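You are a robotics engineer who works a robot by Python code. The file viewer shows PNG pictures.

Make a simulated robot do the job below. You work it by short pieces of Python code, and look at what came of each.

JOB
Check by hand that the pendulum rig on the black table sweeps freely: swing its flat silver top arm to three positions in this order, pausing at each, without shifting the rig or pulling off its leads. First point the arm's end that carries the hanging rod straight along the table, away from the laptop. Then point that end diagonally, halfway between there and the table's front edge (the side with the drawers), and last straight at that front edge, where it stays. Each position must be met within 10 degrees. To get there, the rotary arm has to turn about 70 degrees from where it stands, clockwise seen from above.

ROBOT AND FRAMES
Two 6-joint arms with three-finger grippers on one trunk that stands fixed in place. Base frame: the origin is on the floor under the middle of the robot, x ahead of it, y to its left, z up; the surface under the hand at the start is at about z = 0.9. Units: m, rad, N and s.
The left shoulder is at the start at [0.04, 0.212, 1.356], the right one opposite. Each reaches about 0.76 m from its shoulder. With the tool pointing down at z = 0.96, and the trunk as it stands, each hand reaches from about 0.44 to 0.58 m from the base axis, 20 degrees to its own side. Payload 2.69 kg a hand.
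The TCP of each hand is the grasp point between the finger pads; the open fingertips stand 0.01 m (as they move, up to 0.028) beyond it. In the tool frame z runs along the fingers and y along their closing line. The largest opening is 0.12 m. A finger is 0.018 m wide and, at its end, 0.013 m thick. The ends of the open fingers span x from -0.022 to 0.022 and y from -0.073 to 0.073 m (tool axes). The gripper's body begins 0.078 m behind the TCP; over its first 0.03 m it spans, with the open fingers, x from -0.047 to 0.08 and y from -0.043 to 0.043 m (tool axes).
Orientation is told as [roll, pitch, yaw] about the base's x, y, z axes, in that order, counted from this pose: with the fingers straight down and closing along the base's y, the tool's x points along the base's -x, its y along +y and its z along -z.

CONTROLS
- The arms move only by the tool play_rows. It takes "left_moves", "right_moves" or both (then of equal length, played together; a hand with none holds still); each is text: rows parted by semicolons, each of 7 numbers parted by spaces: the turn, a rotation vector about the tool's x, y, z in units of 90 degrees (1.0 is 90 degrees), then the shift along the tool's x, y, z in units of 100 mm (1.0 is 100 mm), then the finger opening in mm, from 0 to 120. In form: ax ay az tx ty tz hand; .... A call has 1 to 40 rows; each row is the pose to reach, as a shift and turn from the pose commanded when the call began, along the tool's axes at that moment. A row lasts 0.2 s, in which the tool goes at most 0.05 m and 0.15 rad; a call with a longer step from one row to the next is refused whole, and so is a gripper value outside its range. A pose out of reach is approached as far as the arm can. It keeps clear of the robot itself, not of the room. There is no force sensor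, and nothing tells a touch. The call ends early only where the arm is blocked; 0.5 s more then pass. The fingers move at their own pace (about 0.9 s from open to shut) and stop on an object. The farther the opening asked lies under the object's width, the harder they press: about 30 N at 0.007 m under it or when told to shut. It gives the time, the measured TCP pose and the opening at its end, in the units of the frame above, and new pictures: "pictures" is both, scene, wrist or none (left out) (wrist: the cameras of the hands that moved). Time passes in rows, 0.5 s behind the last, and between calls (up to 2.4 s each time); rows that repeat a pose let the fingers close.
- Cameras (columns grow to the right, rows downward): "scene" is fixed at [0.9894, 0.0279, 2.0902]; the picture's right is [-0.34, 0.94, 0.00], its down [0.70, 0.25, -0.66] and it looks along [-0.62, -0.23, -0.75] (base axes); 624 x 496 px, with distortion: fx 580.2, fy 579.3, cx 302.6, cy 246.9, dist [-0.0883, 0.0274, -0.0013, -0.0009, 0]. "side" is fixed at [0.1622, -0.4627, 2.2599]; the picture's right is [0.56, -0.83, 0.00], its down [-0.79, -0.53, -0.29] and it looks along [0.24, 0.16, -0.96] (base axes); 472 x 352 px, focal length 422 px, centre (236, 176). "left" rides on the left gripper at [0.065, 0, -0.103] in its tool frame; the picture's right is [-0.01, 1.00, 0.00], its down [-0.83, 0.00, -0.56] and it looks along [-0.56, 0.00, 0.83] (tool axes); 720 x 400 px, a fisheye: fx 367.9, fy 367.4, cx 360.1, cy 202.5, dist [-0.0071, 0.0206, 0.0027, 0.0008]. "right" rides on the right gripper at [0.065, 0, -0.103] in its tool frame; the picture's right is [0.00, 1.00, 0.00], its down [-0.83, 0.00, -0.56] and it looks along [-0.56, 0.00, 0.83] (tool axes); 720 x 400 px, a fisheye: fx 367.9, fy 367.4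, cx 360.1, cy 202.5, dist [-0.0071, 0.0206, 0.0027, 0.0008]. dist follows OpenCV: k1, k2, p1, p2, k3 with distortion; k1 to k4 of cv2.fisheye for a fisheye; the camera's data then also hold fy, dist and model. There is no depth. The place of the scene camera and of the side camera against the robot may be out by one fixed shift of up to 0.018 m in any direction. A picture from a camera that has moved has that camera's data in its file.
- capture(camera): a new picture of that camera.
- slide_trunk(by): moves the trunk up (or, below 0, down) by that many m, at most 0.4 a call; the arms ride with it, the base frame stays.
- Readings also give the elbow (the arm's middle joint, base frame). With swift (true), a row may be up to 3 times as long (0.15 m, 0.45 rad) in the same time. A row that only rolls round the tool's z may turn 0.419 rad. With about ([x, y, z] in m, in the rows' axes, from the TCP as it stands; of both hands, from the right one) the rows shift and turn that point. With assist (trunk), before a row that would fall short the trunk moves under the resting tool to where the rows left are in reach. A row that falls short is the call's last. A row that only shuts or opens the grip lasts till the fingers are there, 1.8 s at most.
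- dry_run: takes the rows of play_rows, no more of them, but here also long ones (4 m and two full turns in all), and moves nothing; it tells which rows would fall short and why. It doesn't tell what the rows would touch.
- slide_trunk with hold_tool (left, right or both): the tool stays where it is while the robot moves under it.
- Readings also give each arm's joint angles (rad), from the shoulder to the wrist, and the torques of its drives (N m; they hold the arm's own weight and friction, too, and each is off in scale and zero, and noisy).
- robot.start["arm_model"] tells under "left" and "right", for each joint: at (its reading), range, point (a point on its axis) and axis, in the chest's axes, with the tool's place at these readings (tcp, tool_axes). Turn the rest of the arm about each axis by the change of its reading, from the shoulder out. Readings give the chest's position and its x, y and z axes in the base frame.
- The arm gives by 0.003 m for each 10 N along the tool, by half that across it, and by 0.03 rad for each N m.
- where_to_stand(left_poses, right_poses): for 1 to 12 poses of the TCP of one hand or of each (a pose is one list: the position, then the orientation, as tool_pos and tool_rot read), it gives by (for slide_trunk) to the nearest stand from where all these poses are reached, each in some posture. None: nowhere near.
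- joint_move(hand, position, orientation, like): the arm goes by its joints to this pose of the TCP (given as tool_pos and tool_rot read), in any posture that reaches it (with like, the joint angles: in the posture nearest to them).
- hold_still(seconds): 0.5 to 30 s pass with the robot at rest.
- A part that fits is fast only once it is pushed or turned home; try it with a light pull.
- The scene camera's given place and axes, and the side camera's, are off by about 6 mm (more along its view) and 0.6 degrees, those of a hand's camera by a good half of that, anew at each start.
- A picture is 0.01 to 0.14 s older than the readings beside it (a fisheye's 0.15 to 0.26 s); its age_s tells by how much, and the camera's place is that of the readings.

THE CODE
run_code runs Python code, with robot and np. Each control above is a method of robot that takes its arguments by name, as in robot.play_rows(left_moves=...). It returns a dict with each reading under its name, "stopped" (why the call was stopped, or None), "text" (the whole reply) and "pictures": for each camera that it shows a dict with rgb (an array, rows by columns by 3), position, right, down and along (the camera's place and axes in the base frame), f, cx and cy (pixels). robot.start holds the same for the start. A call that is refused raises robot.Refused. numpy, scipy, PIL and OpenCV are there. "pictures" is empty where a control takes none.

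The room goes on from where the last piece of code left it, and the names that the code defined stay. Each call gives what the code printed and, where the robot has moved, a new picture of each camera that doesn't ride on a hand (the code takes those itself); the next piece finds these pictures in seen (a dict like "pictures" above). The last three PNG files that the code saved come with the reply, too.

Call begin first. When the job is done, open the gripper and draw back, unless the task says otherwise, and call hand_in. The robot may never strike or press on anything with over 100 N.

Request:
begin()

```text
The code runs in /workdir/runs/start0.
time_s: 0.0
left_tool_pos: [0.5511, 0.2127, 1.2943]
left_tool_rot: [-0.001, 0.001, 0.001]
left_finger_gap: 0.1199
left_joint angles: [1.758, 0.0, 0.0, 0.251, 0.0, -2.011, 0.0]
left_joint torques: [14.93, 1.08, -0.14, 5.56, 0.01, -0.14, -0.03]
left_elbow: [0.323, 0.2122, 1.4402]
right_tool_pos: [0.2893, -0.4414, 1.455]
right_tool_rot: [0.002, 0.0, 0.002]
right_finger_gap: 0.12
right_joint angles: [-0.012, 2.522, 0.0, 1.248, 2.501, -1.82, -0.19]
right_joint torques: [5.25, 7.43, 0.02, -3.77, -0.12, 0.03, 0.04]
right_elbow: [0.0713, -0.3814, 1.5928]
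trunk travel left (down, up): [-0.483, 0.014]
chest position: [-0.0007, -0.0003, 1.3565]
chest axes: [[1.0, 0.0, -0.0002], [0.0, 1.0, 0.0001], [0.0002, -0.0001, 1.0]]
at 0 s; pictures: scene, side
```

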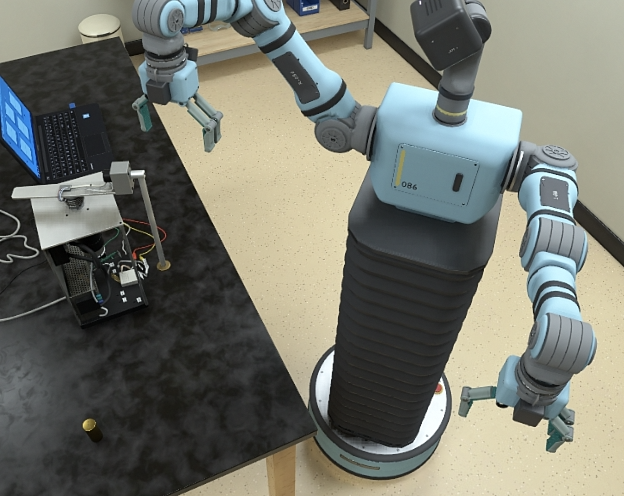

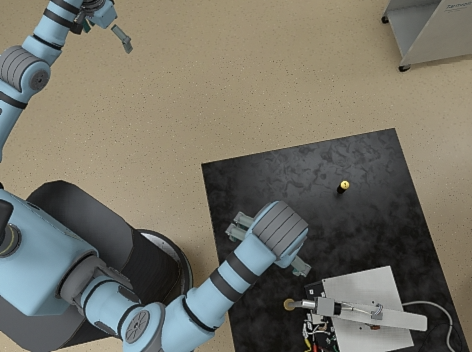

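```python
from PIL import Image
import json
print(robot.start.keys())
print(robot.start["arm_model"])
for c in ['scene','side','left','right']:
    r=robot.capture(camera=c)
    p=r['pictures'][c]
    print(c,{k:v for k,v in p.items() if k!='rgb'})
    globals()['p_'+c]=p
im=Image.fromarray(p_scene['rgb']).crop((0,120,220,360)).resize((880,960),Image.LANCZOS);im.save('a.png')
im=Image.fromarray(p_side['rgb']).crop((260,232,472,352)).resize((1060,600),Image.LANCZOS);im.save('b.png')
Image.fromarray(p_right['rgb']).resize((1440,800),Image.LANCZOS).save('c.png')
```

```text
dict_keys(['stopped', 'text', 'time_s', 'left_tool_pos', 'left_tool_rot', 'left_finger_gap', 'left_joint angles', 'left_joint torques', 'left_elbow', 'right_tool_pos', 'right_tool_rot', 'right_finger_gap', 'right_joint angles', 'right_joint torques', 'right_elbow', 'trunk travel left (down, up)', 'chest position', 'chest axes', 'pictures', 'arm_model'])
{'left': {'at': [1.75824, 0.0, 0.0, 0.2522, -0.00035, -2.0101, -0.00052], 'range': [[-1.15192, 2.96706], [-0.40143, 2.56563], [0.0, 0.0], [0.03491, 2.51327], [-2.86234, 2.86234], [-2.00713, 2.00713], [-3.00197, 3.00197]], 'point': [[0.0397, 0.1475, 0.0001], [0.0397, 0.2122, 0.0001], [0.1261, 0.2122, 0.0165], [0.3226, 0.2122, 0.082], [0.4035, 0.2122, 0.0895], [0.5505, 0.2122, 0.1586], [0.5505, 0.2122, 0.1036]], 'axis': [[0.0, -1.0, 0.0001], [-0.1865, 0.0001, 0.9825], [0.0, 0.0, 0.0], [0.0, -1.0, 0.0001], [-0.9048, 0.0, -0.4258], [0.0001, -1.0, -0.0002], [-0.0005, -0.0002, 1.0]], 'slides': [False, False, False, False, False, False, False], 'tcp': [0.5506, 0.2123, -0.0618], 'tool_axes': [[-1.0, 0.0004, -0.0005], [0.0004, 1.0, 0.0002], [0.0005, 0.0002, -1.0]]}, 'right': {'at': [-0.01169, 2.5227, 0.0, 1.24861, 2.50053, -1.8209, -0.19007], 'range': [[-1.15192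, 2.96706], [-0.40143, 2.56563], [0.0, 0.0], [0.03491, 2.51327], [-2.86234, 2.86234], [-2.00713, 2.00713], [-3.00197, 3.00197]], 'point': [[0.0397, -0.1472, 0.0001], [0.0397, -0.2119, 0.0001], [0.0406, -0.2629, 0.0718], [0.0702, -0.3819, 0.2386], [0.1344, -0.4112, 0.279], [0.2889, -0.4411, 0.3191], [0.2889, -0.441, 0.2641]], 'axis': [[0.0, -1.0, 0.0001], [-0.9999, 0.0, 0.0115], [0.0, 0.0, 0.0], [0.0066, 0.8146, 0.58], [0.9514, -0.1837, 0.247], [-0.1894, -0.9819, -0.0007], [-0.0003, 0.0008, -1.0]], 'slides': [False, False, False, False, False, False, False], 'tcp': [0.2889, -0.4409, 0.0987], 'tool_axes': [[-1.0, 0.0004, 0.0003], [0.0004, 1.0, 0.0008], [-0.0003, 0.0008, -1.0]]}}
scene {'position': array([0.9894, 0.0279, 2.0902]), 'right': array([-0.3401,  0.9404,  0.    ]), 'down': array([ 0.7033,  0.2544, -0.6638]), 'along': array([-0.6242, -0.2257, -0.7479]), 'f': 580.2, 'cx': 302.6, 'cy': 246.9, 'fy': 579.3, 'dist': array([-0.0883,  0.0274, -0.0013, -0.0009,  0.    ]), 'model': 'radial', 'age_s': 0.114}
side {'position': array([ 0.1622, -0.4627,  2.2599]), 'right': array([ 0.556 , -0.8312,  0.    ]), 'down': array([-0.7945, -0.5315, -0.2937]), 'along': array([ 0.2441,  0.1633, -0.9559]), 'f': 422.3, 'cx': 236.0, 'cy': 176.0, 'age_s': 0.071}
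left {'position': array([0.4863, 0.2123, 1.3983]), 'right': array([ 3.2e-03,  1.0e+00, -1.0e-04]), 'down': array([ 0.831 , -0.0026,  0.5563]), 'along': array([ 0.5563, -0.0018, -0.8309]), 'f': 367.9, 'cx': 360.1, 'cy': 202.5, 'fy': 367.4, 'dist': array([-0.0071,  0.0206,  0.0027,  0.0008]), 'model': 'fisheye', 'age_s': 0.222}
right {'position': array([ 0.2255, -0.4397,  1.5579]), 'right': array([-0.0041,  1.    ,  0.0016]), 'down': array([0.8329, 0.0026, 0.5535]), 'along': array([ 0.5535,  0.0036, -0.8329]), 'f': 367.9, 'cx': 360.1, 'cy': 202.5, 'fy': 367.4, 'dist': array([-0.0071,  0.0206,  0.0027,  0.0008]), 'model': 'fisheye', 'age_s': 0.202}
at 0 s; pictures: a.png, b.png, c.png
```

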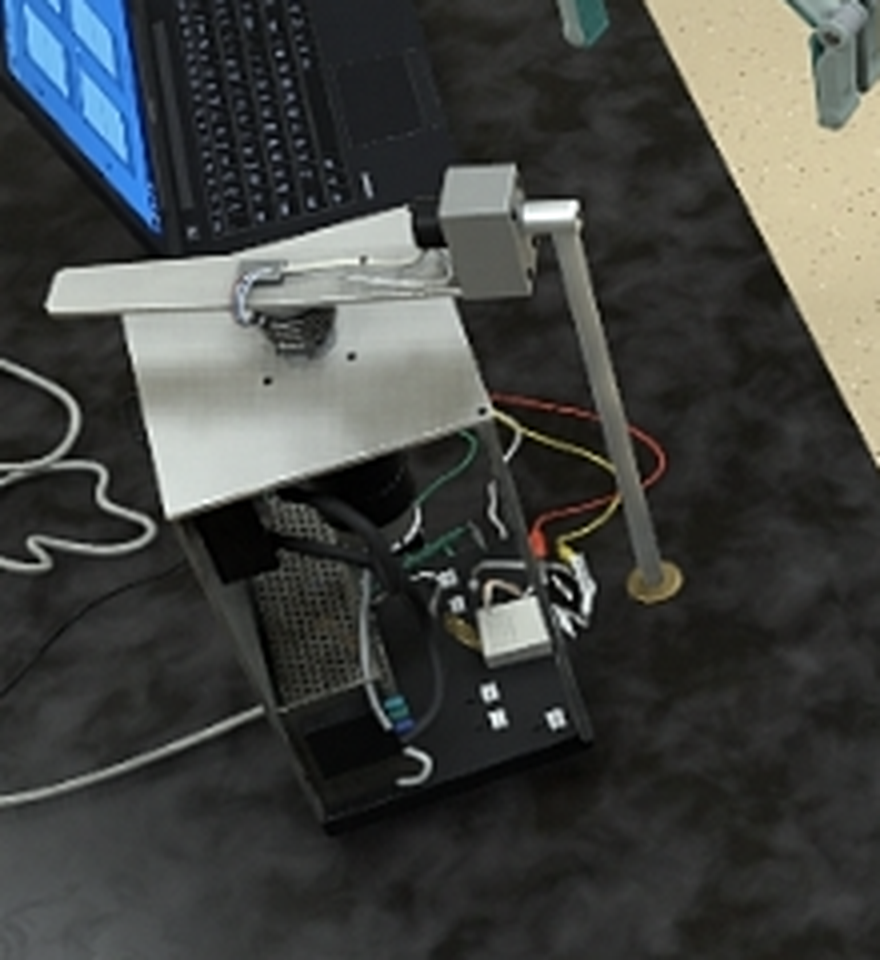

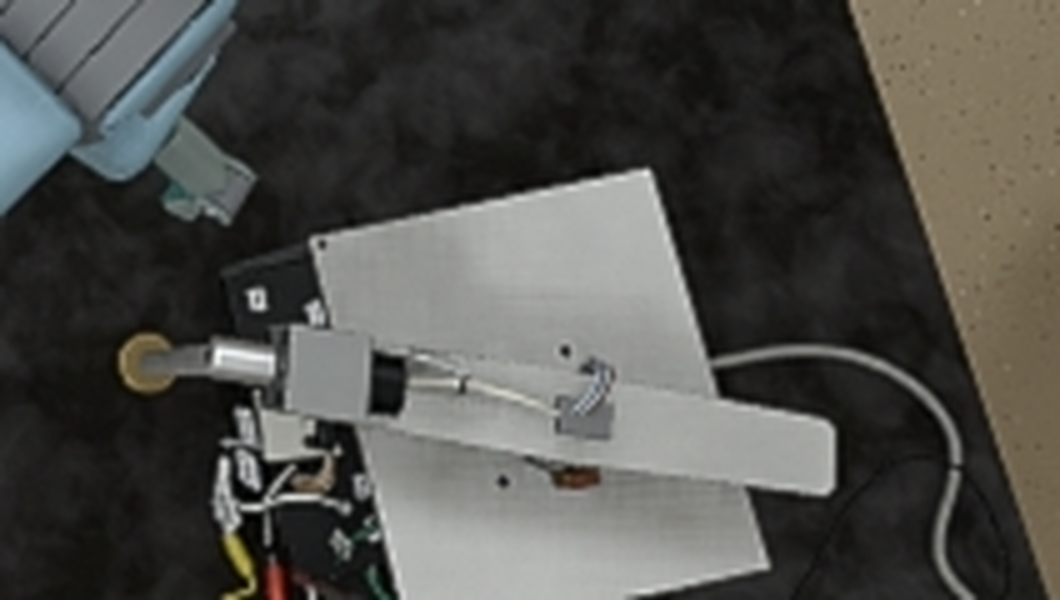

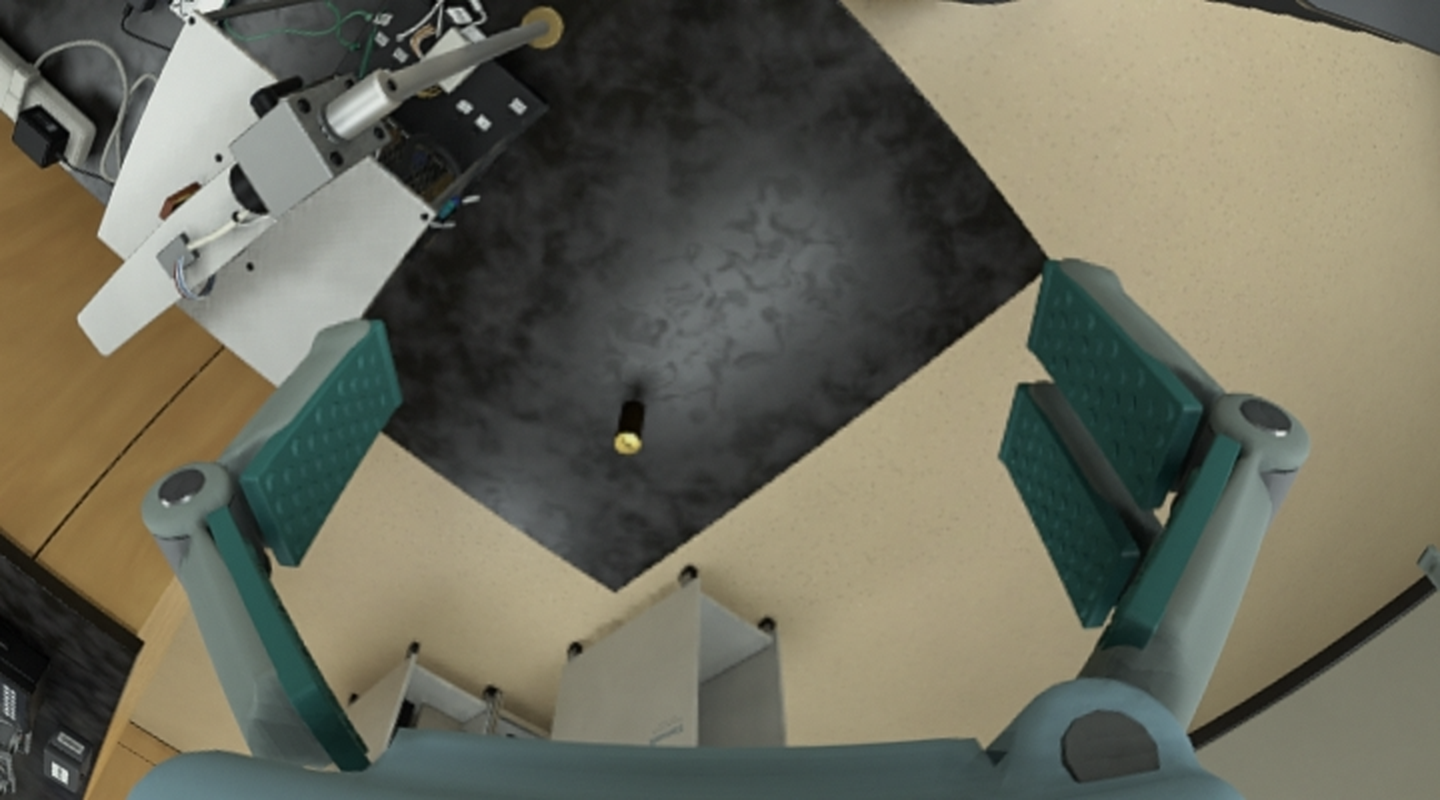

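```python
import cv2
from scipy.spatial.transform import Rotation as Rot
np.set_printoptions(precision=4,suppress=True)
def ray(p,u,v):
    K=np.array([[p['f'],0,p['cx']],[0,p.get('fy',p['f']),p['cy']],[0,0,1.]])
    pt=np.array([[[u,v]]],float)
    m=p.get('model')
    if m=='fisheye': x,y=cv2.fisheye.undistortPoints(pt,K,np.array(p['dist']))[0,0]
    elif m=='radial': x,y=cv2.undistortPoints(pt,K,np.array(p['dist']))[0,0]
    else: x,y=(u-p['cx'])/p['f'],(v-p['cy'])/p['f']
    d=x*p['right']+y*p['down']+p['along']
    return np.array(p['position']),d/np.linalg.norm(d)
def proj(p,X):
    X=np.atleast_2d(X)-p['position']
    C=np.stack([X@p['right'],X@p['down'],X@p['along']],1)
    K=np.array([[p['f'],0,p['cx']],[0,p.get('fy',p['f']),p['cy']],[0,0,1.]])
    m=p.get('model')
    if m=='fisheye': return cv2.fisheye.projectPoints(C[None],np.zeros(3),np.zeros(3),K,np.array(p['dist']))[0][0]
    d=np.array(p['dist']) if m=='radial' else np.zeros(5)
    return cv2.projectPoints(C,np.zeros(3),np.zeros(3),K,d)[0][:,0]
def tri(*obs):
    A=np.zeros((3,3));b=np.zeros(3);rs=[]
    for p,u,v in obs:
        o,d=ray(p,u,v);M=np.eye(3)-np.outer(d,d);A+=M;b+=M@o;rs.append((o,M))
    X=np.linalg.solve(A,b)
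    return X,[round(float(np.linalg.norm(M@(X-o))),4) for o,M in rs]
def onz(p,u,v,z):
    o,d=ray(p,u,v);return o+d*(z-o[2])/d[2]
S=lambda u,v:(p_scene,(u+.5)/4-.5,120+(v+.5)/4-.5)
D=lambda u,v:(p_side,260+(u+.5)/5-.5,232+(v+.5)/5-.5)
Rr=lambda u,v:(p_right,(u+.5)/2-.5,(v+.5)/2-.5)
print('hole corner',tri(S(483,411),D(322,243),Rr(426,217)))
print('plate corner far',tri(S(168,518),D(651,168)))
print('hole1',tri(S(267,381),D(566,351),Rr(250,267)))
print('bob',tri(S(655,582),D(148,363),Rr(541,27)))
print('tail c1',tri(S(48,309),D(834,425),Rr(106,355)))
print('tail c2',tri(S(63,269),D(832,492),Rr(78,318)))
print('brass',tri((p_scene,89,425),(p_side,345,185),Rr(628,442)))
print('table corner',tri((p_scene,317,431),(p_side,202,164)))
print('table corner2',tri(Rr(618,591),(p_side,394,128)))
Image.fromarray(p_left['rgb']).resize((1440,800),Image.LANCZOS).save('c.png')
Image.fromarray(p_scene['rgb']).resize((1248,992),Image.LANCZOS).save('a.png')
Image.fromarray(p_side['rgb']).resize((1416,1056),Image.LANCZOS).save('b.png')
```

```text
hole corner (array([ 0.3332, -0.6011,  1.2243]), [0.0115, 0.007, 0.0148])
plate corner far (array([ 0.4494, -0.7234,  1.2225]), [0.0049, 0.0049])
hole1 (array([ 0.3547, -0.7234,  1.2203]), [0.0129, 0.0062, 0.0157])
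bob (array([ 0.257 , -0.5831,  1.0104]), [0.0123, 0.0079, 0.0141])
tail c1 (array([ 0.385 , -0.8273,  1.2634]), [0.0134, 0.0057, 0.0165])
tail c2 (array([ 0.3582, -0.839 ,  1.2644]), [0.0134, 0.0051, 0.0163])
brass (array([ 0.663 , -0.5435,  0.9707]), [0.0122, 0.005, 0.014])
table corner (array([ 0.483 , -0.1161,  0.9017]), [0.0057, 0.0057])
table corner2 (array([ 0.9692, -0.5834,  0.8907]), [0.009, 0.009])
at 0 s; pictures: c.png, a.png, b.png
```

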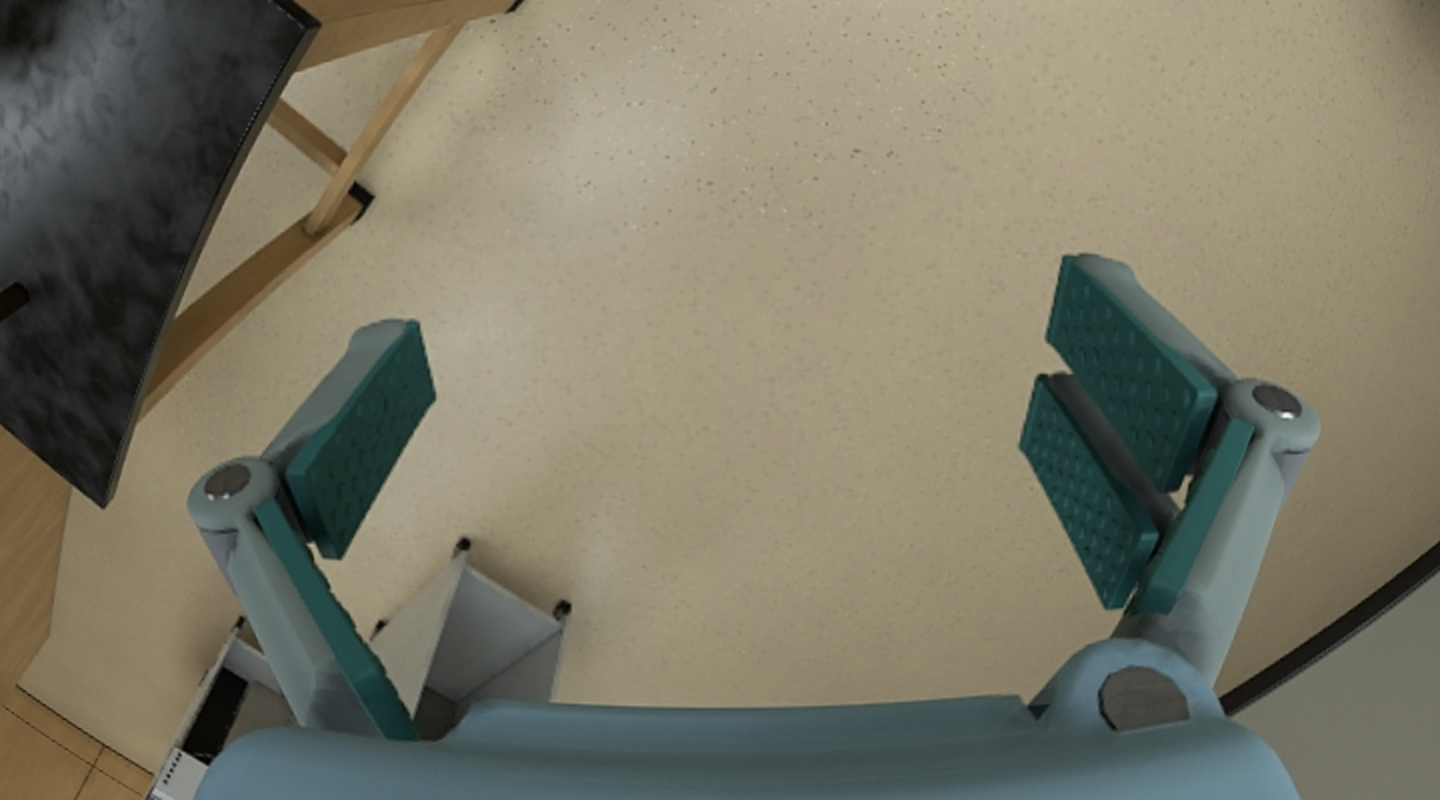

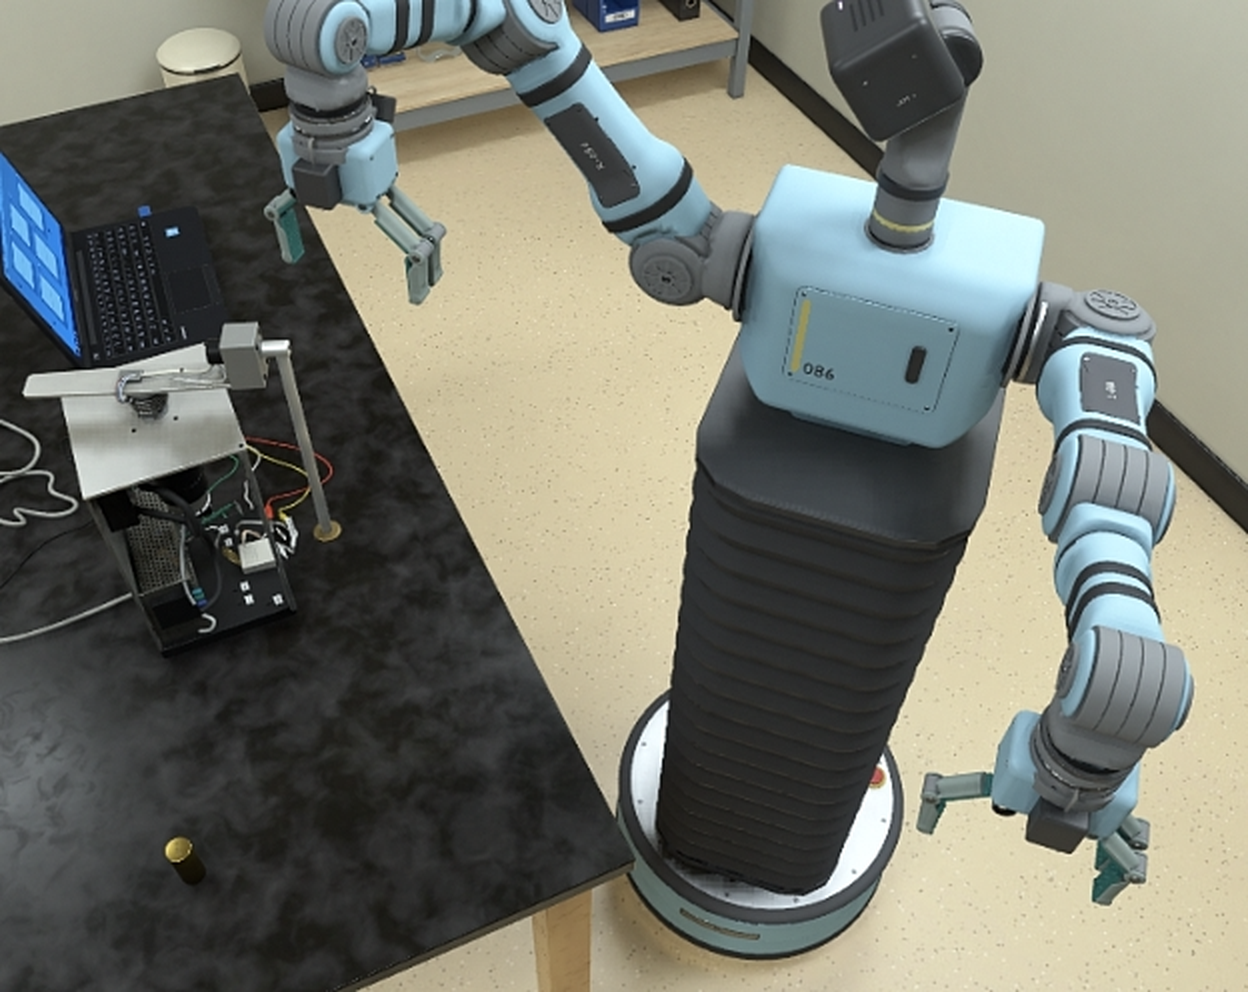

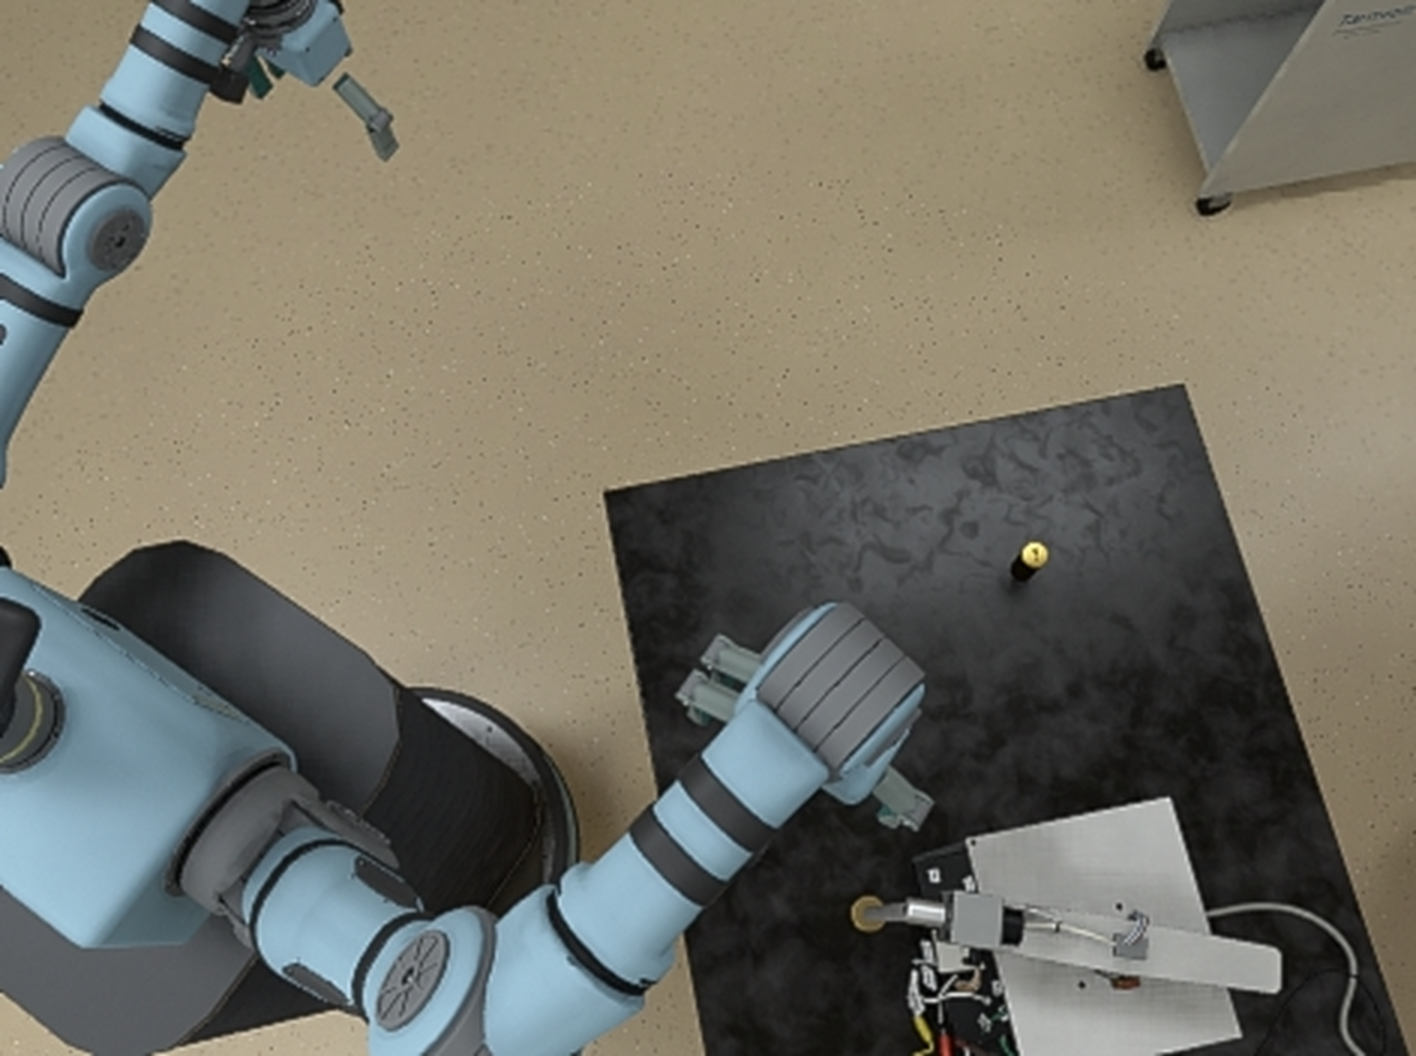

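```python
R0=np.diag([-1.,1,-1])
def Rof(rpy): return Rot.from_euler('xyz',rpy).as_matrix()@R0
def rpyof(R): return Rot.from_matrix(R@R0.T).as_euler('xyz')
state=dict(robot.start)
def upd(r):
    global state
    state={**state,**{k:v for k,v in r.items()}}
    return r
def pose(h): return np.array(state[h+'_tool_pos']),Rof(state[h+'_tool_rot'])
def mkrows(h,wps,start=None):
    p0,Rs=start if start is not None else pose(h)
    out=[]
    for p,R,g in wps:
        rv=Rot.from_matrix(Rs.T@R).as_rotvec()/(np.pi/2);t=Rs.T@(np.array(p)-p0)*10
        out.append(' '.join('%.5f'%x for x in [*rv,*t])+' %.1f'%g)
    return '; '.join(out)
def line(p0,Ra,p1,Rb,g,ds=0.03,da=0.1):
    p0=np.array(p0);p1=np.array(p1)
    rv=Rot.from_matrix(Ra.T@Rb).as_rotvec()
    n=max(1,int(np.ceil(max(np.linalg.norm(p1-p0)/ds,np.linalg.norm(rv)/da))))
    return [(p0+(p1-p0)*k/n,Ra@Rot.from_rotvec(rv*k/n).as_matrix(),g) for k in range(1,n+1)]
def show(r,h='right'):
    print('stopped',r['stopped'],'t',r.get('time_s'),'pos',r[h+'_tool_pos'],'rot',r[h+'_tool_rot'],'gap',r[h+'_finger_gap'],'\n q',r[h+'_joint angles'],'tau',r[h+'_joint torques'],'elbow',r[h+'_elbow'],'chest',r['chest position'])
for pos,rpy in [([0.45,0.15,1.0],[0,0,-1.9]),([0.4,0.2,1.0],[0,-0.4,-1.8]),([0.45,0.2,1.1],[0,0,-1.9])]:
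    p,R=pose('left')
    w=line(p,R,pos,Rof(rpy),120)
    print(robot.dry_run(left_moves=mkrows('left',w))['text'])
```

```text
left hand would fall short: row 1, 2, 3, 4, 5, 6, 7, 8, 9, 10, 11, 12, 13, 14, 15, 16, 17, 18, 19, 20 (row 1: joint 3 at its end (1 is at the shoulder); short by 0.009 m and 0.052 rad; no clear posture reaches the last pose from here; it does with the tool turned by [-0.087, -0.244, 0.0] rad about the base axes; with assist the robot looks for a place from which the rows are in reach)
left hand would fall short: row 1, 2, 3, 4, 5, 6, 7, 8, 9, 10, 11, 12, 13, 14, 15, 16, 17, 18, 19 (row 1: joint 5 at its end (1 is at the shoulder); short by 0.016 m and 0.087 rad; no clear posture reaches the last pose from here; it does with the tool turned by [-0.052, -0.227, 0.105] rad about the base axes; with assist the robot looks for a place from which the rows are in reach)
left hand would fall short: row 1, 2, 3, 4, 5, 6, 7, 8, 9, 10, 11, 12, 13, 14, 15, 16, 17, 18, 19, 20 (row 1: joint 3 at its end (1 is at the shoulder); short by 0.006 m and 0.052 rad; no clear posture reaches the last pose from here; it does with the tool turned by [-0.471, -0.227, 0.0] rad about the base axes; with assist the robot looks for a place from which the rows are in reach)
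at 0 s; pictures: scene, side
```

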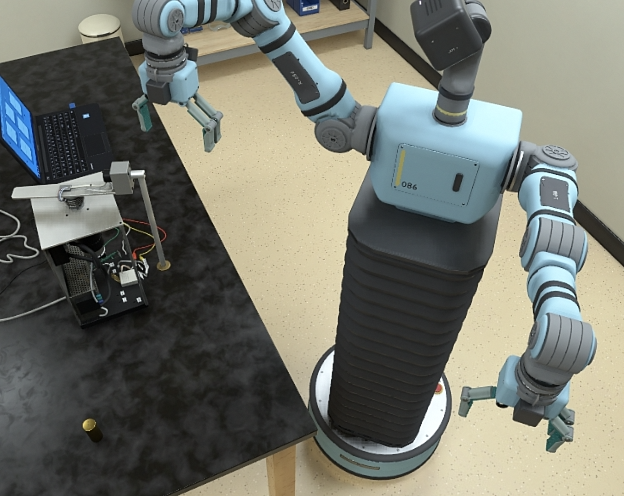

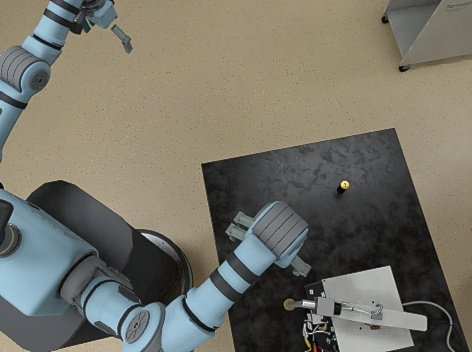

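```python
from scipy.optimize import least_squares
AM=robot.start['arm_model']
def fk(h,q,chest=None,pts=False):
    m=AM[h];chest=np.array(state['chest position']) if chest is None else np.array(chest)
    R=np.eye(3);t=np.zeros(3);P=[]
    for i in range(7):
        a=np.array(m['axis'][i]);p=np.array(m['point'][i])
        P.append(R@p+t+chest)
        if np.linalg.norm(a)<.5: continue
        Ri=Rot.from_rotvec(a/np.linalg.norm(a)*(q[i]-m['at'][i])).as_matrix()
        t=R@(p-Ri@p)+t;R=R@Ri
    X=R@np.array(m['tcp'])+t+chest;RR=R@np.array(m['tool_axes']).T
    return (X,RR,np.array(P)) if pts else (X,RR)
idx=[0,1,3,4,5,6]
def ik(h,p,R,q0,chest=None):
    rg=np.array(AM[h]['range'])[idx]
    def full(x):
        q=np.zeros(7);q[idx]=x;return q
    def f(x):
        X,RR=fk(h,full(x),chest)
        return np.r_[X-p,0.2*Rot.from_matrix(RR@R.T).as_rotvec()]
    x0=np.clip(np.array(q0)[idx],rg[:,0]+1e-3,rg[:,1]-1e-3)
    s=least_squares(f,x0,bounds=(rg[:,0],rg[:,1]),max_nfev=60)
    return full(s.x),np.linalg.norm(s.fun),np.min(np.minimum(s.x-rg[:,0],rg[:,1]-s.x))
print(fk('right',state['right_joint angles'],pts=True))
ql=np.array(state['left_joint angles'])
for q in [[0.9,0,0,0.6,0,-1.5,1.9],[0.7,0,0,0.7,0,-1.2,1.9],[0.7,0,0,0.7,0,-1.4,-1.9],[0.5,0,0,1.0,0,-1.5,-1.9],[0.5,0.2,0,1.0,0.3,-1.5,-1.9],[0.5,0.2,0,1.0,-0.3,-1.5,-1.9]]:
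    X,R,P=fk('left',q,pts=True);print(q,X,rpyof(R),'look',R@np.array([-.56,0,.83]),'cam',X+R@np.array([.065,0,-.103]))
```

```text
(array([ 0.2885, -0.4413,  1.4551]), array([[-1.    ,  0.0007,  0.0009],
       [ 0.0007,  1.    ,  0.0018],
       [-0.0009,  0.0018, -1.    ]]), array([[ 0.039 , -0.1475,  1.3566],
       [ 0.039 , -0.2122,  1.3566],
       [ 0.0399, -0.2633,  1.4283],
       [ 0.0696, -0.3824,  1.595 ],
       [ 0.1338, -0.4117,  1.6354],
       [ 0.2882, -0.4417,  1.6755],
       [ 0.2883, -0.4415,  1.6205]]))
[0.9, 0, 0, 0.6, 0, -1.5, 1.9] [0.5221 0.2118 0.9312] [-0.0001  0.0002  1.9   ] look [-0.1809  0.5298 -0.8301] cam [0.5431 0.1503 1.0342]
[0.7, 0, 0, 0.7, 0, -1.2, 1.9] [0.5235 0.2118 0.8663] [-0.1896  0.0645  1.8939] look [-0.0124  0.5298 -0.8495] cam [0.5236 0.1503 0.9715]
[0.7, 0, 0, 0.7, 0, -1.4, -1.9] [0.4798 0.2118 0.8619] [ 0.0002 -0.0001 -1.9   ] look [-0.1809 -0.53   -0.83  ] cam [0.5008 0.2733 0.9649]
[0.5, 0, 0, 1.0, 0, -1.5, -1.9] [0.4403 0.2118 0.8477] [ 0.0002 -0.0001 -1.9   ] look [-0.1809 -0.53   -0.83  ] cam [0.4613 0.2733 0.9507]
[0.5, 0.2, 0, 1.0, 0.3, -1.5, -1.9] [0.4411 0.2734 0.8572] [ 0.049  -0.1147 -1.7869] look [-0.0999 -0.6448 -0.7595] cam [0.4526 0.349  0.9519]
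[0.5, 0.2, 0, 1.0, -0.3, -1.5, -1.9] [0.4287 0.4008 0.8798] [-0.1627  0.4477 -1.8613] look [-0.1718 -0.1054 -0.9807] cam [0.4489 0.41   0.9996]
at 0 s; pictures: none, as the robot has not moved
```

```python
q=[0.65,0.35,0,0.95,0.55,-1.5,-1.8]
X,R,P=fk('left',q,pts=True);print(X,rpyof(R),'look',R@np.array([-.56,0,.83]),'cam',X+R@np.array([.065,0,-.103]))
r=upd(robot.joint_move(hand='left',position=X.tolist(),orientation=rpyof(R).tolist(),like=q));show(r,'left')
pl2=robot.capture(camera='left')['pictures']['left']
Image.fromarray(pl2['rgb']).resize((1440,800),Image.LANCZOS).save('c.png')
```

```text
[0.5004 0.3151 0.9308] [ 0.1895 -0.2361 -1.6196] look [ 0.1203 -0.7419 -0.6616] cam [0.4853 0.4028 1.0139]
stopped None t 2.1 pos [0.5002, 0.3145, 0.931] rot [0.193, -0.238, -1.622] gap 0.1199 
 q [0.642, 0.353, 0.0, 0.965, 0.559, -1.504, -1.798] tau [11.98, 4.71, -0.14, 5.32, 0.31, 0.11, 0.09] elbow [0.2269, 0.3146, 1.1538] chest [-0.0009, -0.0003, 1.3565]
at 2 s; pictures: scene, side, c.png
```

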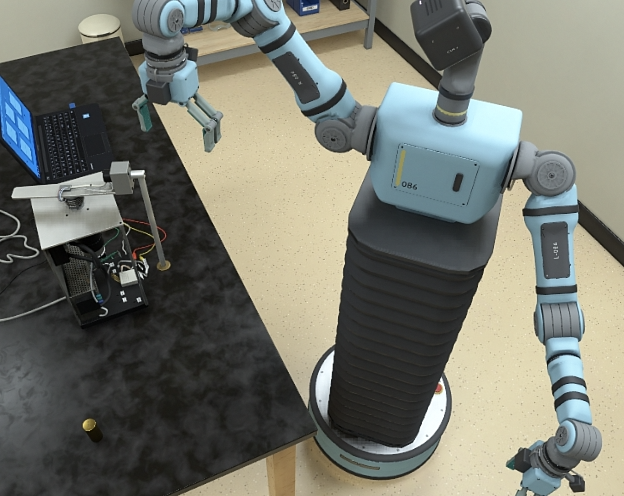

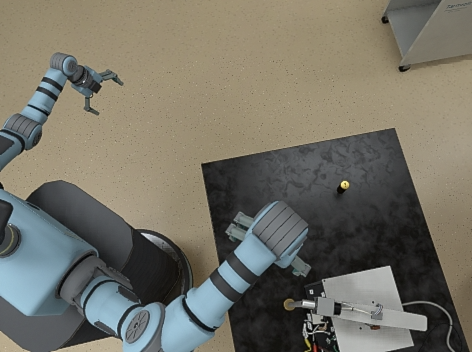

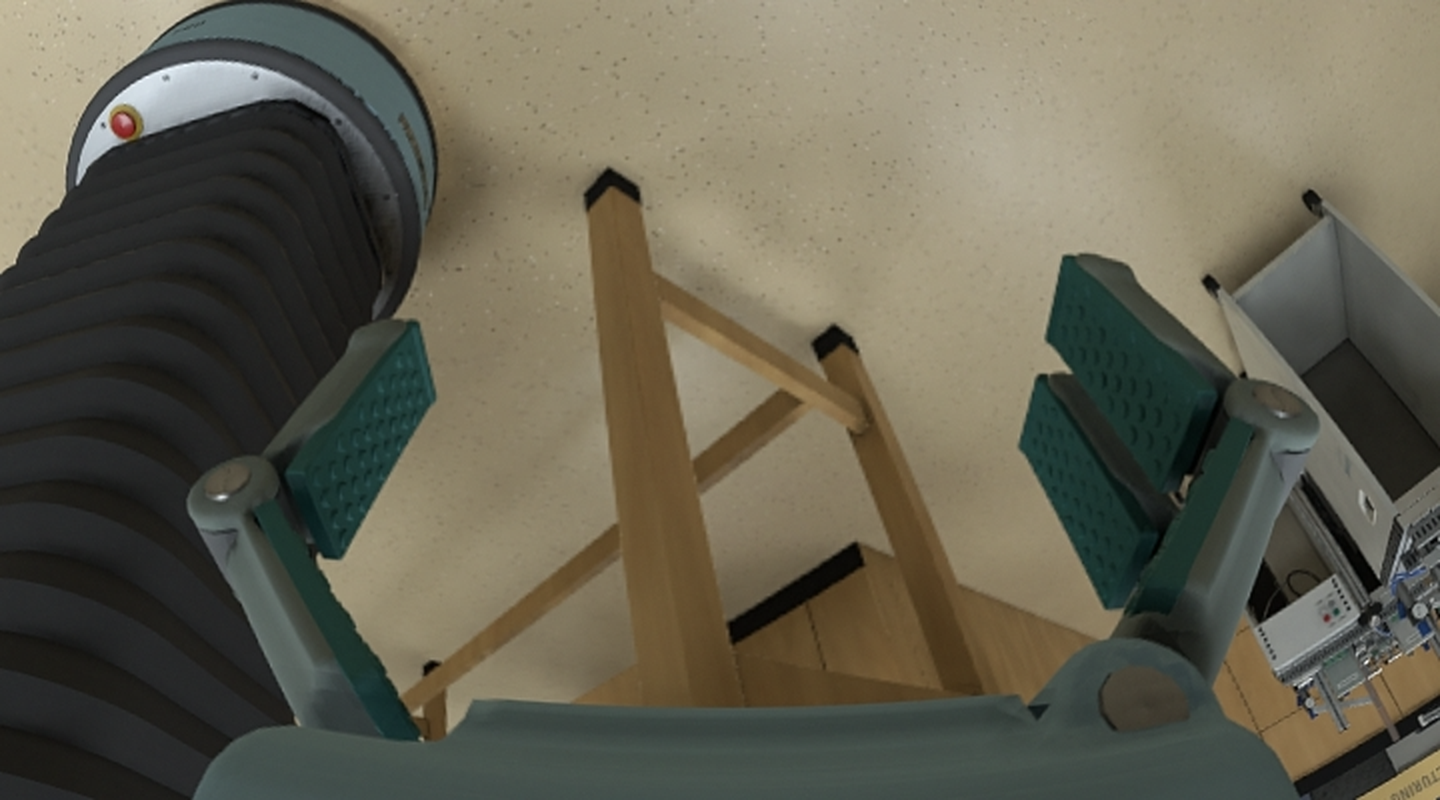

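```python
q=[0.6,0.4,0,0.95,1.15,-1.5,-1.8]
X,R,P=fk('left',q,pts=True);print(X,rpyof(R),'look',R@np.array([-.56,0,.83]),'cam',X+R@np.array([.065,0,-.103]))
r=upd(robot.joint_move(hand='left',position=X.tolist(),orientation=rpyof(R).tolist(),like=q));show(r,'left')
pl3=robot.capture(camera='left')['pictures']['left']
Image.fromarray(pl3['rgb']).rotate(180).resize((1440,800),Image.LANCZOS).save('c.png')
```

```text
[0.4994 0.236  0.978 ] [ 0.3276 -0.774  -1.6827] look [ 0.1594 -0.9737 -0.1705] cam [0.4793 0.3536 1.0024]
stopped None t 3.2 pos [0.4995, 0.2354, 0.9781] rot [0.324, -0.774, -1.68] gap 0.1199 
 q [0.595, 0.4, 0.0, 0.958, 1.148, -1.501, -1.794] tau [11.92, 6.07, -0.32, 5.6, 1.1, 0.01, 0.12] elbow [0.2136, 0.3251, 1.1497] chest [-0.001, -0.0001, 1.3565]
at 3 s; pictures: scene, side, c.png
```

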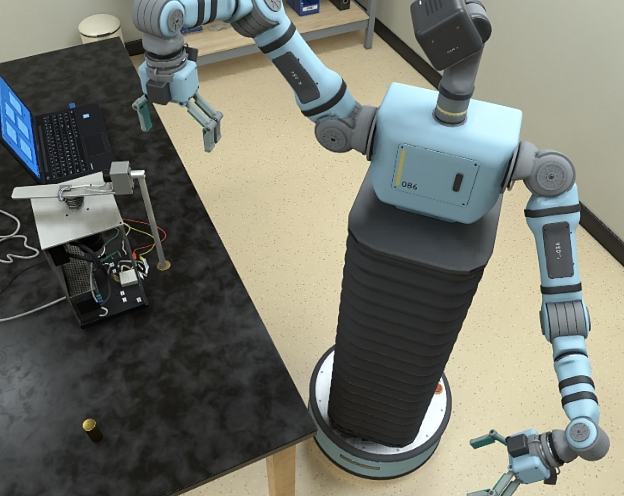

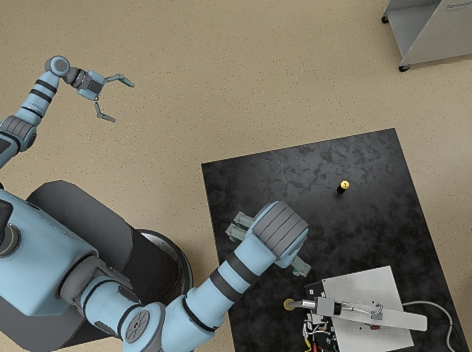

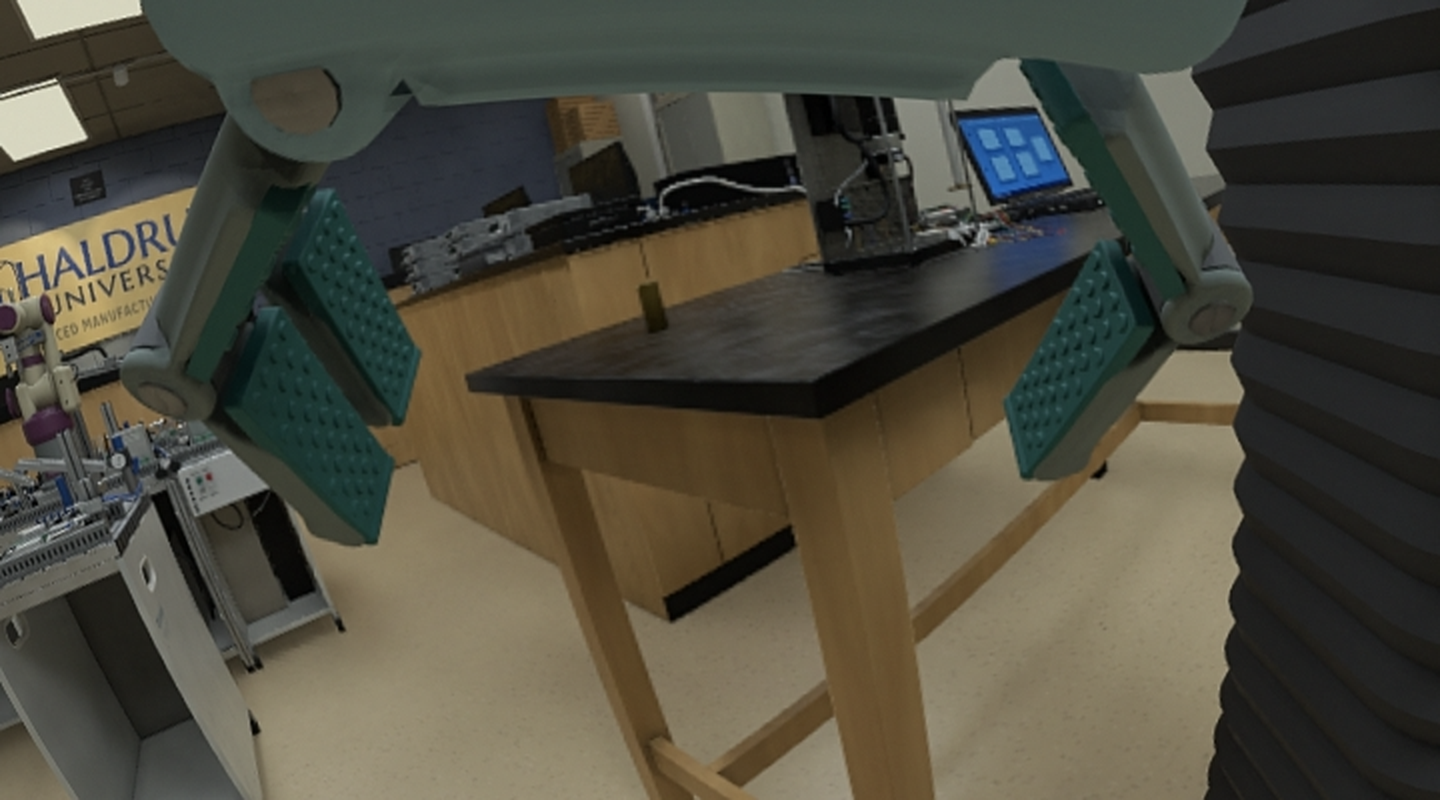

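```python
q=[0.5,0.3,0,0.95,1.15,-1.7,-2.15]
X,R,P=fk('left',q,pts=True);print(X,rpyof(R),'look',R@np.array([-.56,0,.83]),'cam',X+R@np.array([.065,0,-.103]))
r=upd(robot.joint_move(hand='left',position=X.tolist(),orientation=rpyof(R).tolist(),like=q));show(r,'left')
pl4=robot.capture(camera='left')['pictures']['left']
Image.fromarray(pl4['rgb']).rotate(180).resize((1440,800),Image.LANCZOS).save('c.png')
```

```text
[0.4158 0.1723 0.9395] [ 0.4204 -0.8371 -2.1808] look [-0.2595 -0.9627 -0.0914] cam [0.4463 0.2893 0.9542]
stopped None t 4.2 pos [0.4153, 0.1713, 0.9396] rot [0.428, -0.834, -2.182] gap 0.1199 
 q [0.485, 0.302, 0.0, 0.976, 1.157, -1.696, -2.142] tau [10.45, 4.22, -0.86, 4.81, 1.08, -0.31, 0.08] elbow [0.1951, 0.2991, 1.1236] chest [0.0003, -0.0009, 1.3558]
at 4 s; pictures: scene, side, c.png
```

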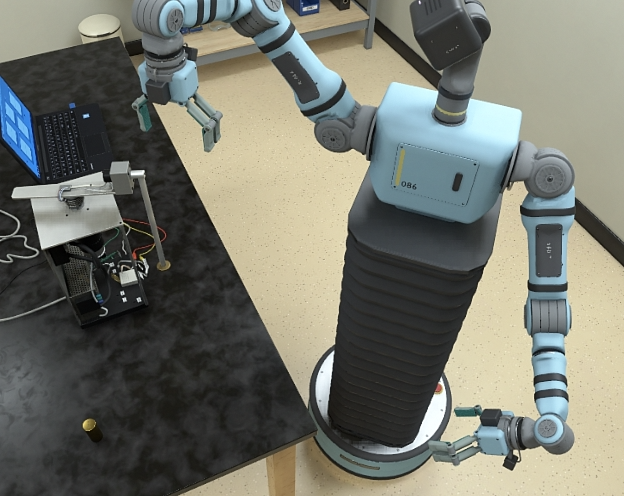

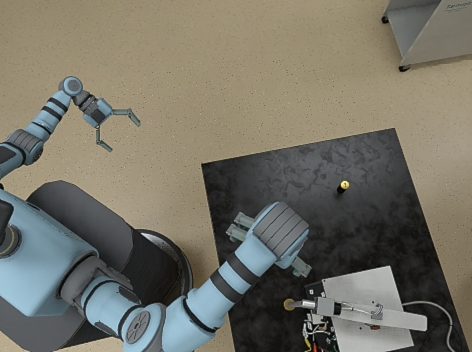

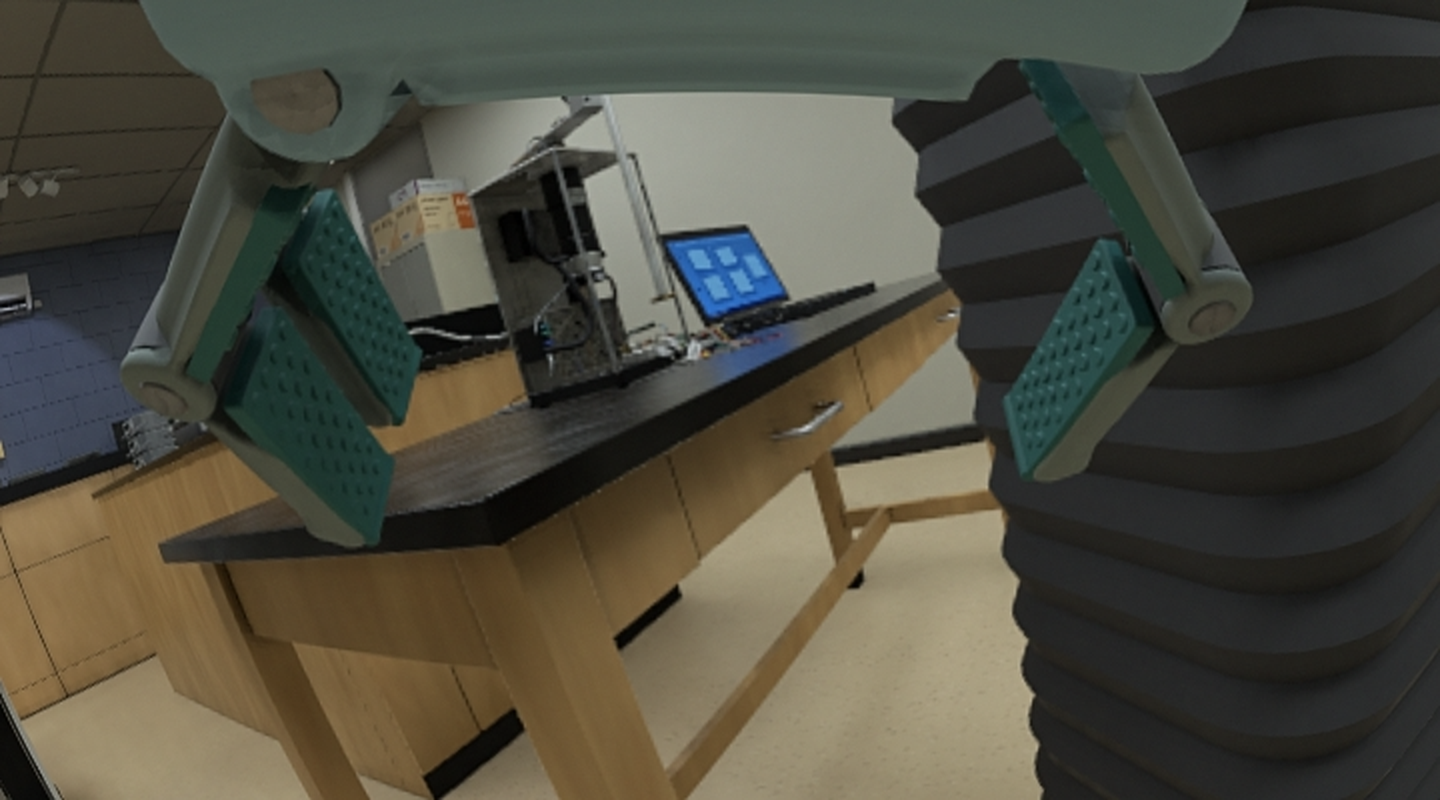

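```python
r=upd(robot.joint_move(hand='left',position=[0.5,0.3,1.05],orientation=[0,0,0]));show(r,'left')
qr=np.array(state['right_joint angles'])
for pos,rpy in [([0.29,-0.50,1.44],[0,0,-1.45]),([0.22,-0.55,1.42],[0,0,-1.1]),([0.36,-0.55,1.42],[0,0,-1.7]),([0.30,-0.62,1.42],[0,0,-1.5]),([0.28,-0.62,1.30],[0,0,-1.15]),([0.42,-0.63,1.30],[0,0,-2.3]),([0.23,-0.64,1.30],[0,0,-0.77])]:
    print(pos,rpy,ik('right',np.array(pos),Rof(rpy),qr))
```

```text
Traceback (most recent call last):
  File "code8", line 2, in <module>
    r=upd(robot.joint_move(hand='left',position=[0.5,0.3,1.05],orientation=[0,0,0]));show(r,'left')
          ~~~~~~~~~~~~~~~~^^^^^^^^^^^^^^^^^^^^^^^^^^^^^^^^^^^^^^^^^^^^^^^^^^^^^^^^^
Refused: it found no way there; nothing moved
at 4 s; pictures: scene, side
```

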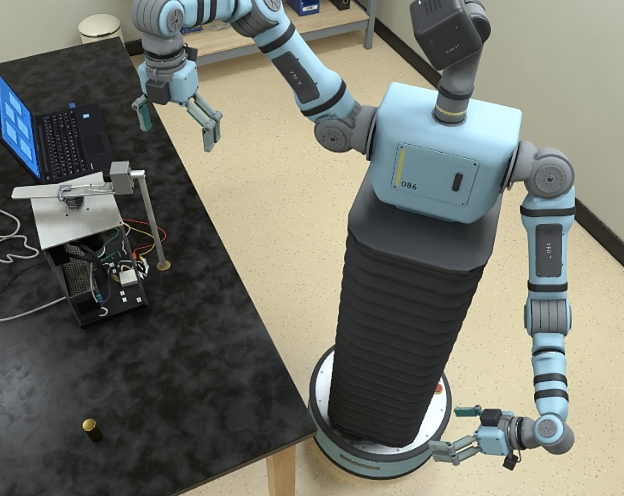

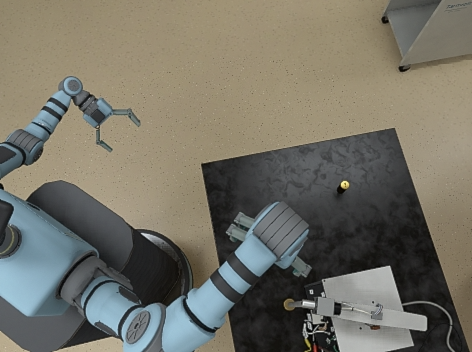

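```python
qr=np.array(state['right_joint angles'])
for pos,rpy in [([0.29,-0.50,1.44],[0,0,-1.45]),([0.22,-0.55,1.42],[0,0,-1.1]),([0.36,-0.55,1.42],[0,0,-1.7]),([0.30,-0.62,1.42],[0,0,-1.5]),([0.28,-0.62,1.30],[0,0,-1.15]),([0.42,-0.63,1.30],[0,0,-2.3]),([0.23,-0.64,1.30],[0,0,-0.77])]:
    print(pos,rpy,ik('right',np.array(pos),Rof(rpy),qr))
```

```text
[0.29, -0.5, 1.44] [0, 0, -1.45] (array([-0.0862,  2.4176,  0.    ,  1.0628,  2.3812, -1.8631,  1.1069]), np.float64(3.4892051485631487e-09), np.float64(0.14407637420127717))
[0.22, -0.55, 1.42] [0, 0, -1.1] (array([ 0.2106,  2.1903,  0.    ,  1.1591,  2.0724, -2.0032,  0.733 ]), np.float64(3.250809670472229e-07), np.float64(0.00391900547600077))
[0.36, -0.55, 1.42] [0, 0, -1.7] (array([-0.7185,  2.4735,  0.    ,  0.2099,  2.5931, -2.0023,  0.9582]), np.float64(0.007336140699995895), np.float64(0.004782551751988162))
[0.3, -0.62, 1.42] [0, 0, -1.5] (array([-0.5902,  2.3318,  0.    ,  0.21  ,  2.3986, -1.967 ,  0.5856]), np.float64(0.018526969787049916), np.float64(0.04009025512620945))
[0.28, -0.62, 1.3] [0, 0, -1.15] (array([-0.1951,  2.0427,  0.    ,  0.936 ,  2.0677, -1.6797,  0.5898]), np.float64(3.3889244935656123e-10), np.float64(0.32745778728271135))
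[0.42, -0.63, 1.3] [0, 0, -2.3] (array([-1.0136,  2.3513,  0.    ,  0.2099,  2.7428, -1.6266,  1.5134]), np.float64(0.03606198865818213), np.float64(0.1195682591938847))
[0.23, -0.64, 1.3] [0, 0, -0.77] (array([ 0.1436,  1.878 ,  0.    ,  0.9859,  1.7495, -1.8596,  0.189 ]), np.float64(1.3750234269522475e-09), np.float64(0.14756759248916707))
at 4 s; pictures: none, as the robot has not moved
```

```python
def go(pos,R,g,h='right',ds=0.025,da=0.1,dry=True):
    p,Ra=pose(h);w=line(p,Ra,pos,R,g,ds,da)
    rows=mkrows(h,w)
    if dry:
        t=robot.dry_run(**{h+'_moves':rows})['text']
        if 'short' in t and 'would fall short' in t:
            print('DRY:',t);return None
    r=upd(robot.play_rows(**{h+'_moves':rows}));show(r,h);return r
def snap(name,c='right',sc=2):
    p=robot.capture(camera=c)['pictures'][c]
    im=Image.fromarray(p['rgb']);im.resize((im.width*sc,im.height*sc),Image.LANCZOS).save(name+'.png');return p
go([0.29,-0.50,1.44],Rof([0,0,-1.45]),120)
robot.hold_still(seconds=0.5)
v1=snap('v1')
```

```text
stopped None t 7.5 pos [0.2897, -0.4992, 1.4405] rot [-0.003, 0.002, -1.45] gap 0.12 
 q [-0.087, 2.417, 0.0, 1.061, 2.382, -1.868, 1.107] tau [6.08, 8.86, -0.06, -3.19, -0.2, 0.17, 0.0] elbow [0.0849, -0.4058, 1.5737] chest [0.0007, -0.0005, 1.3558]
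at 8 s; pictures: scene, side, v1.png
```

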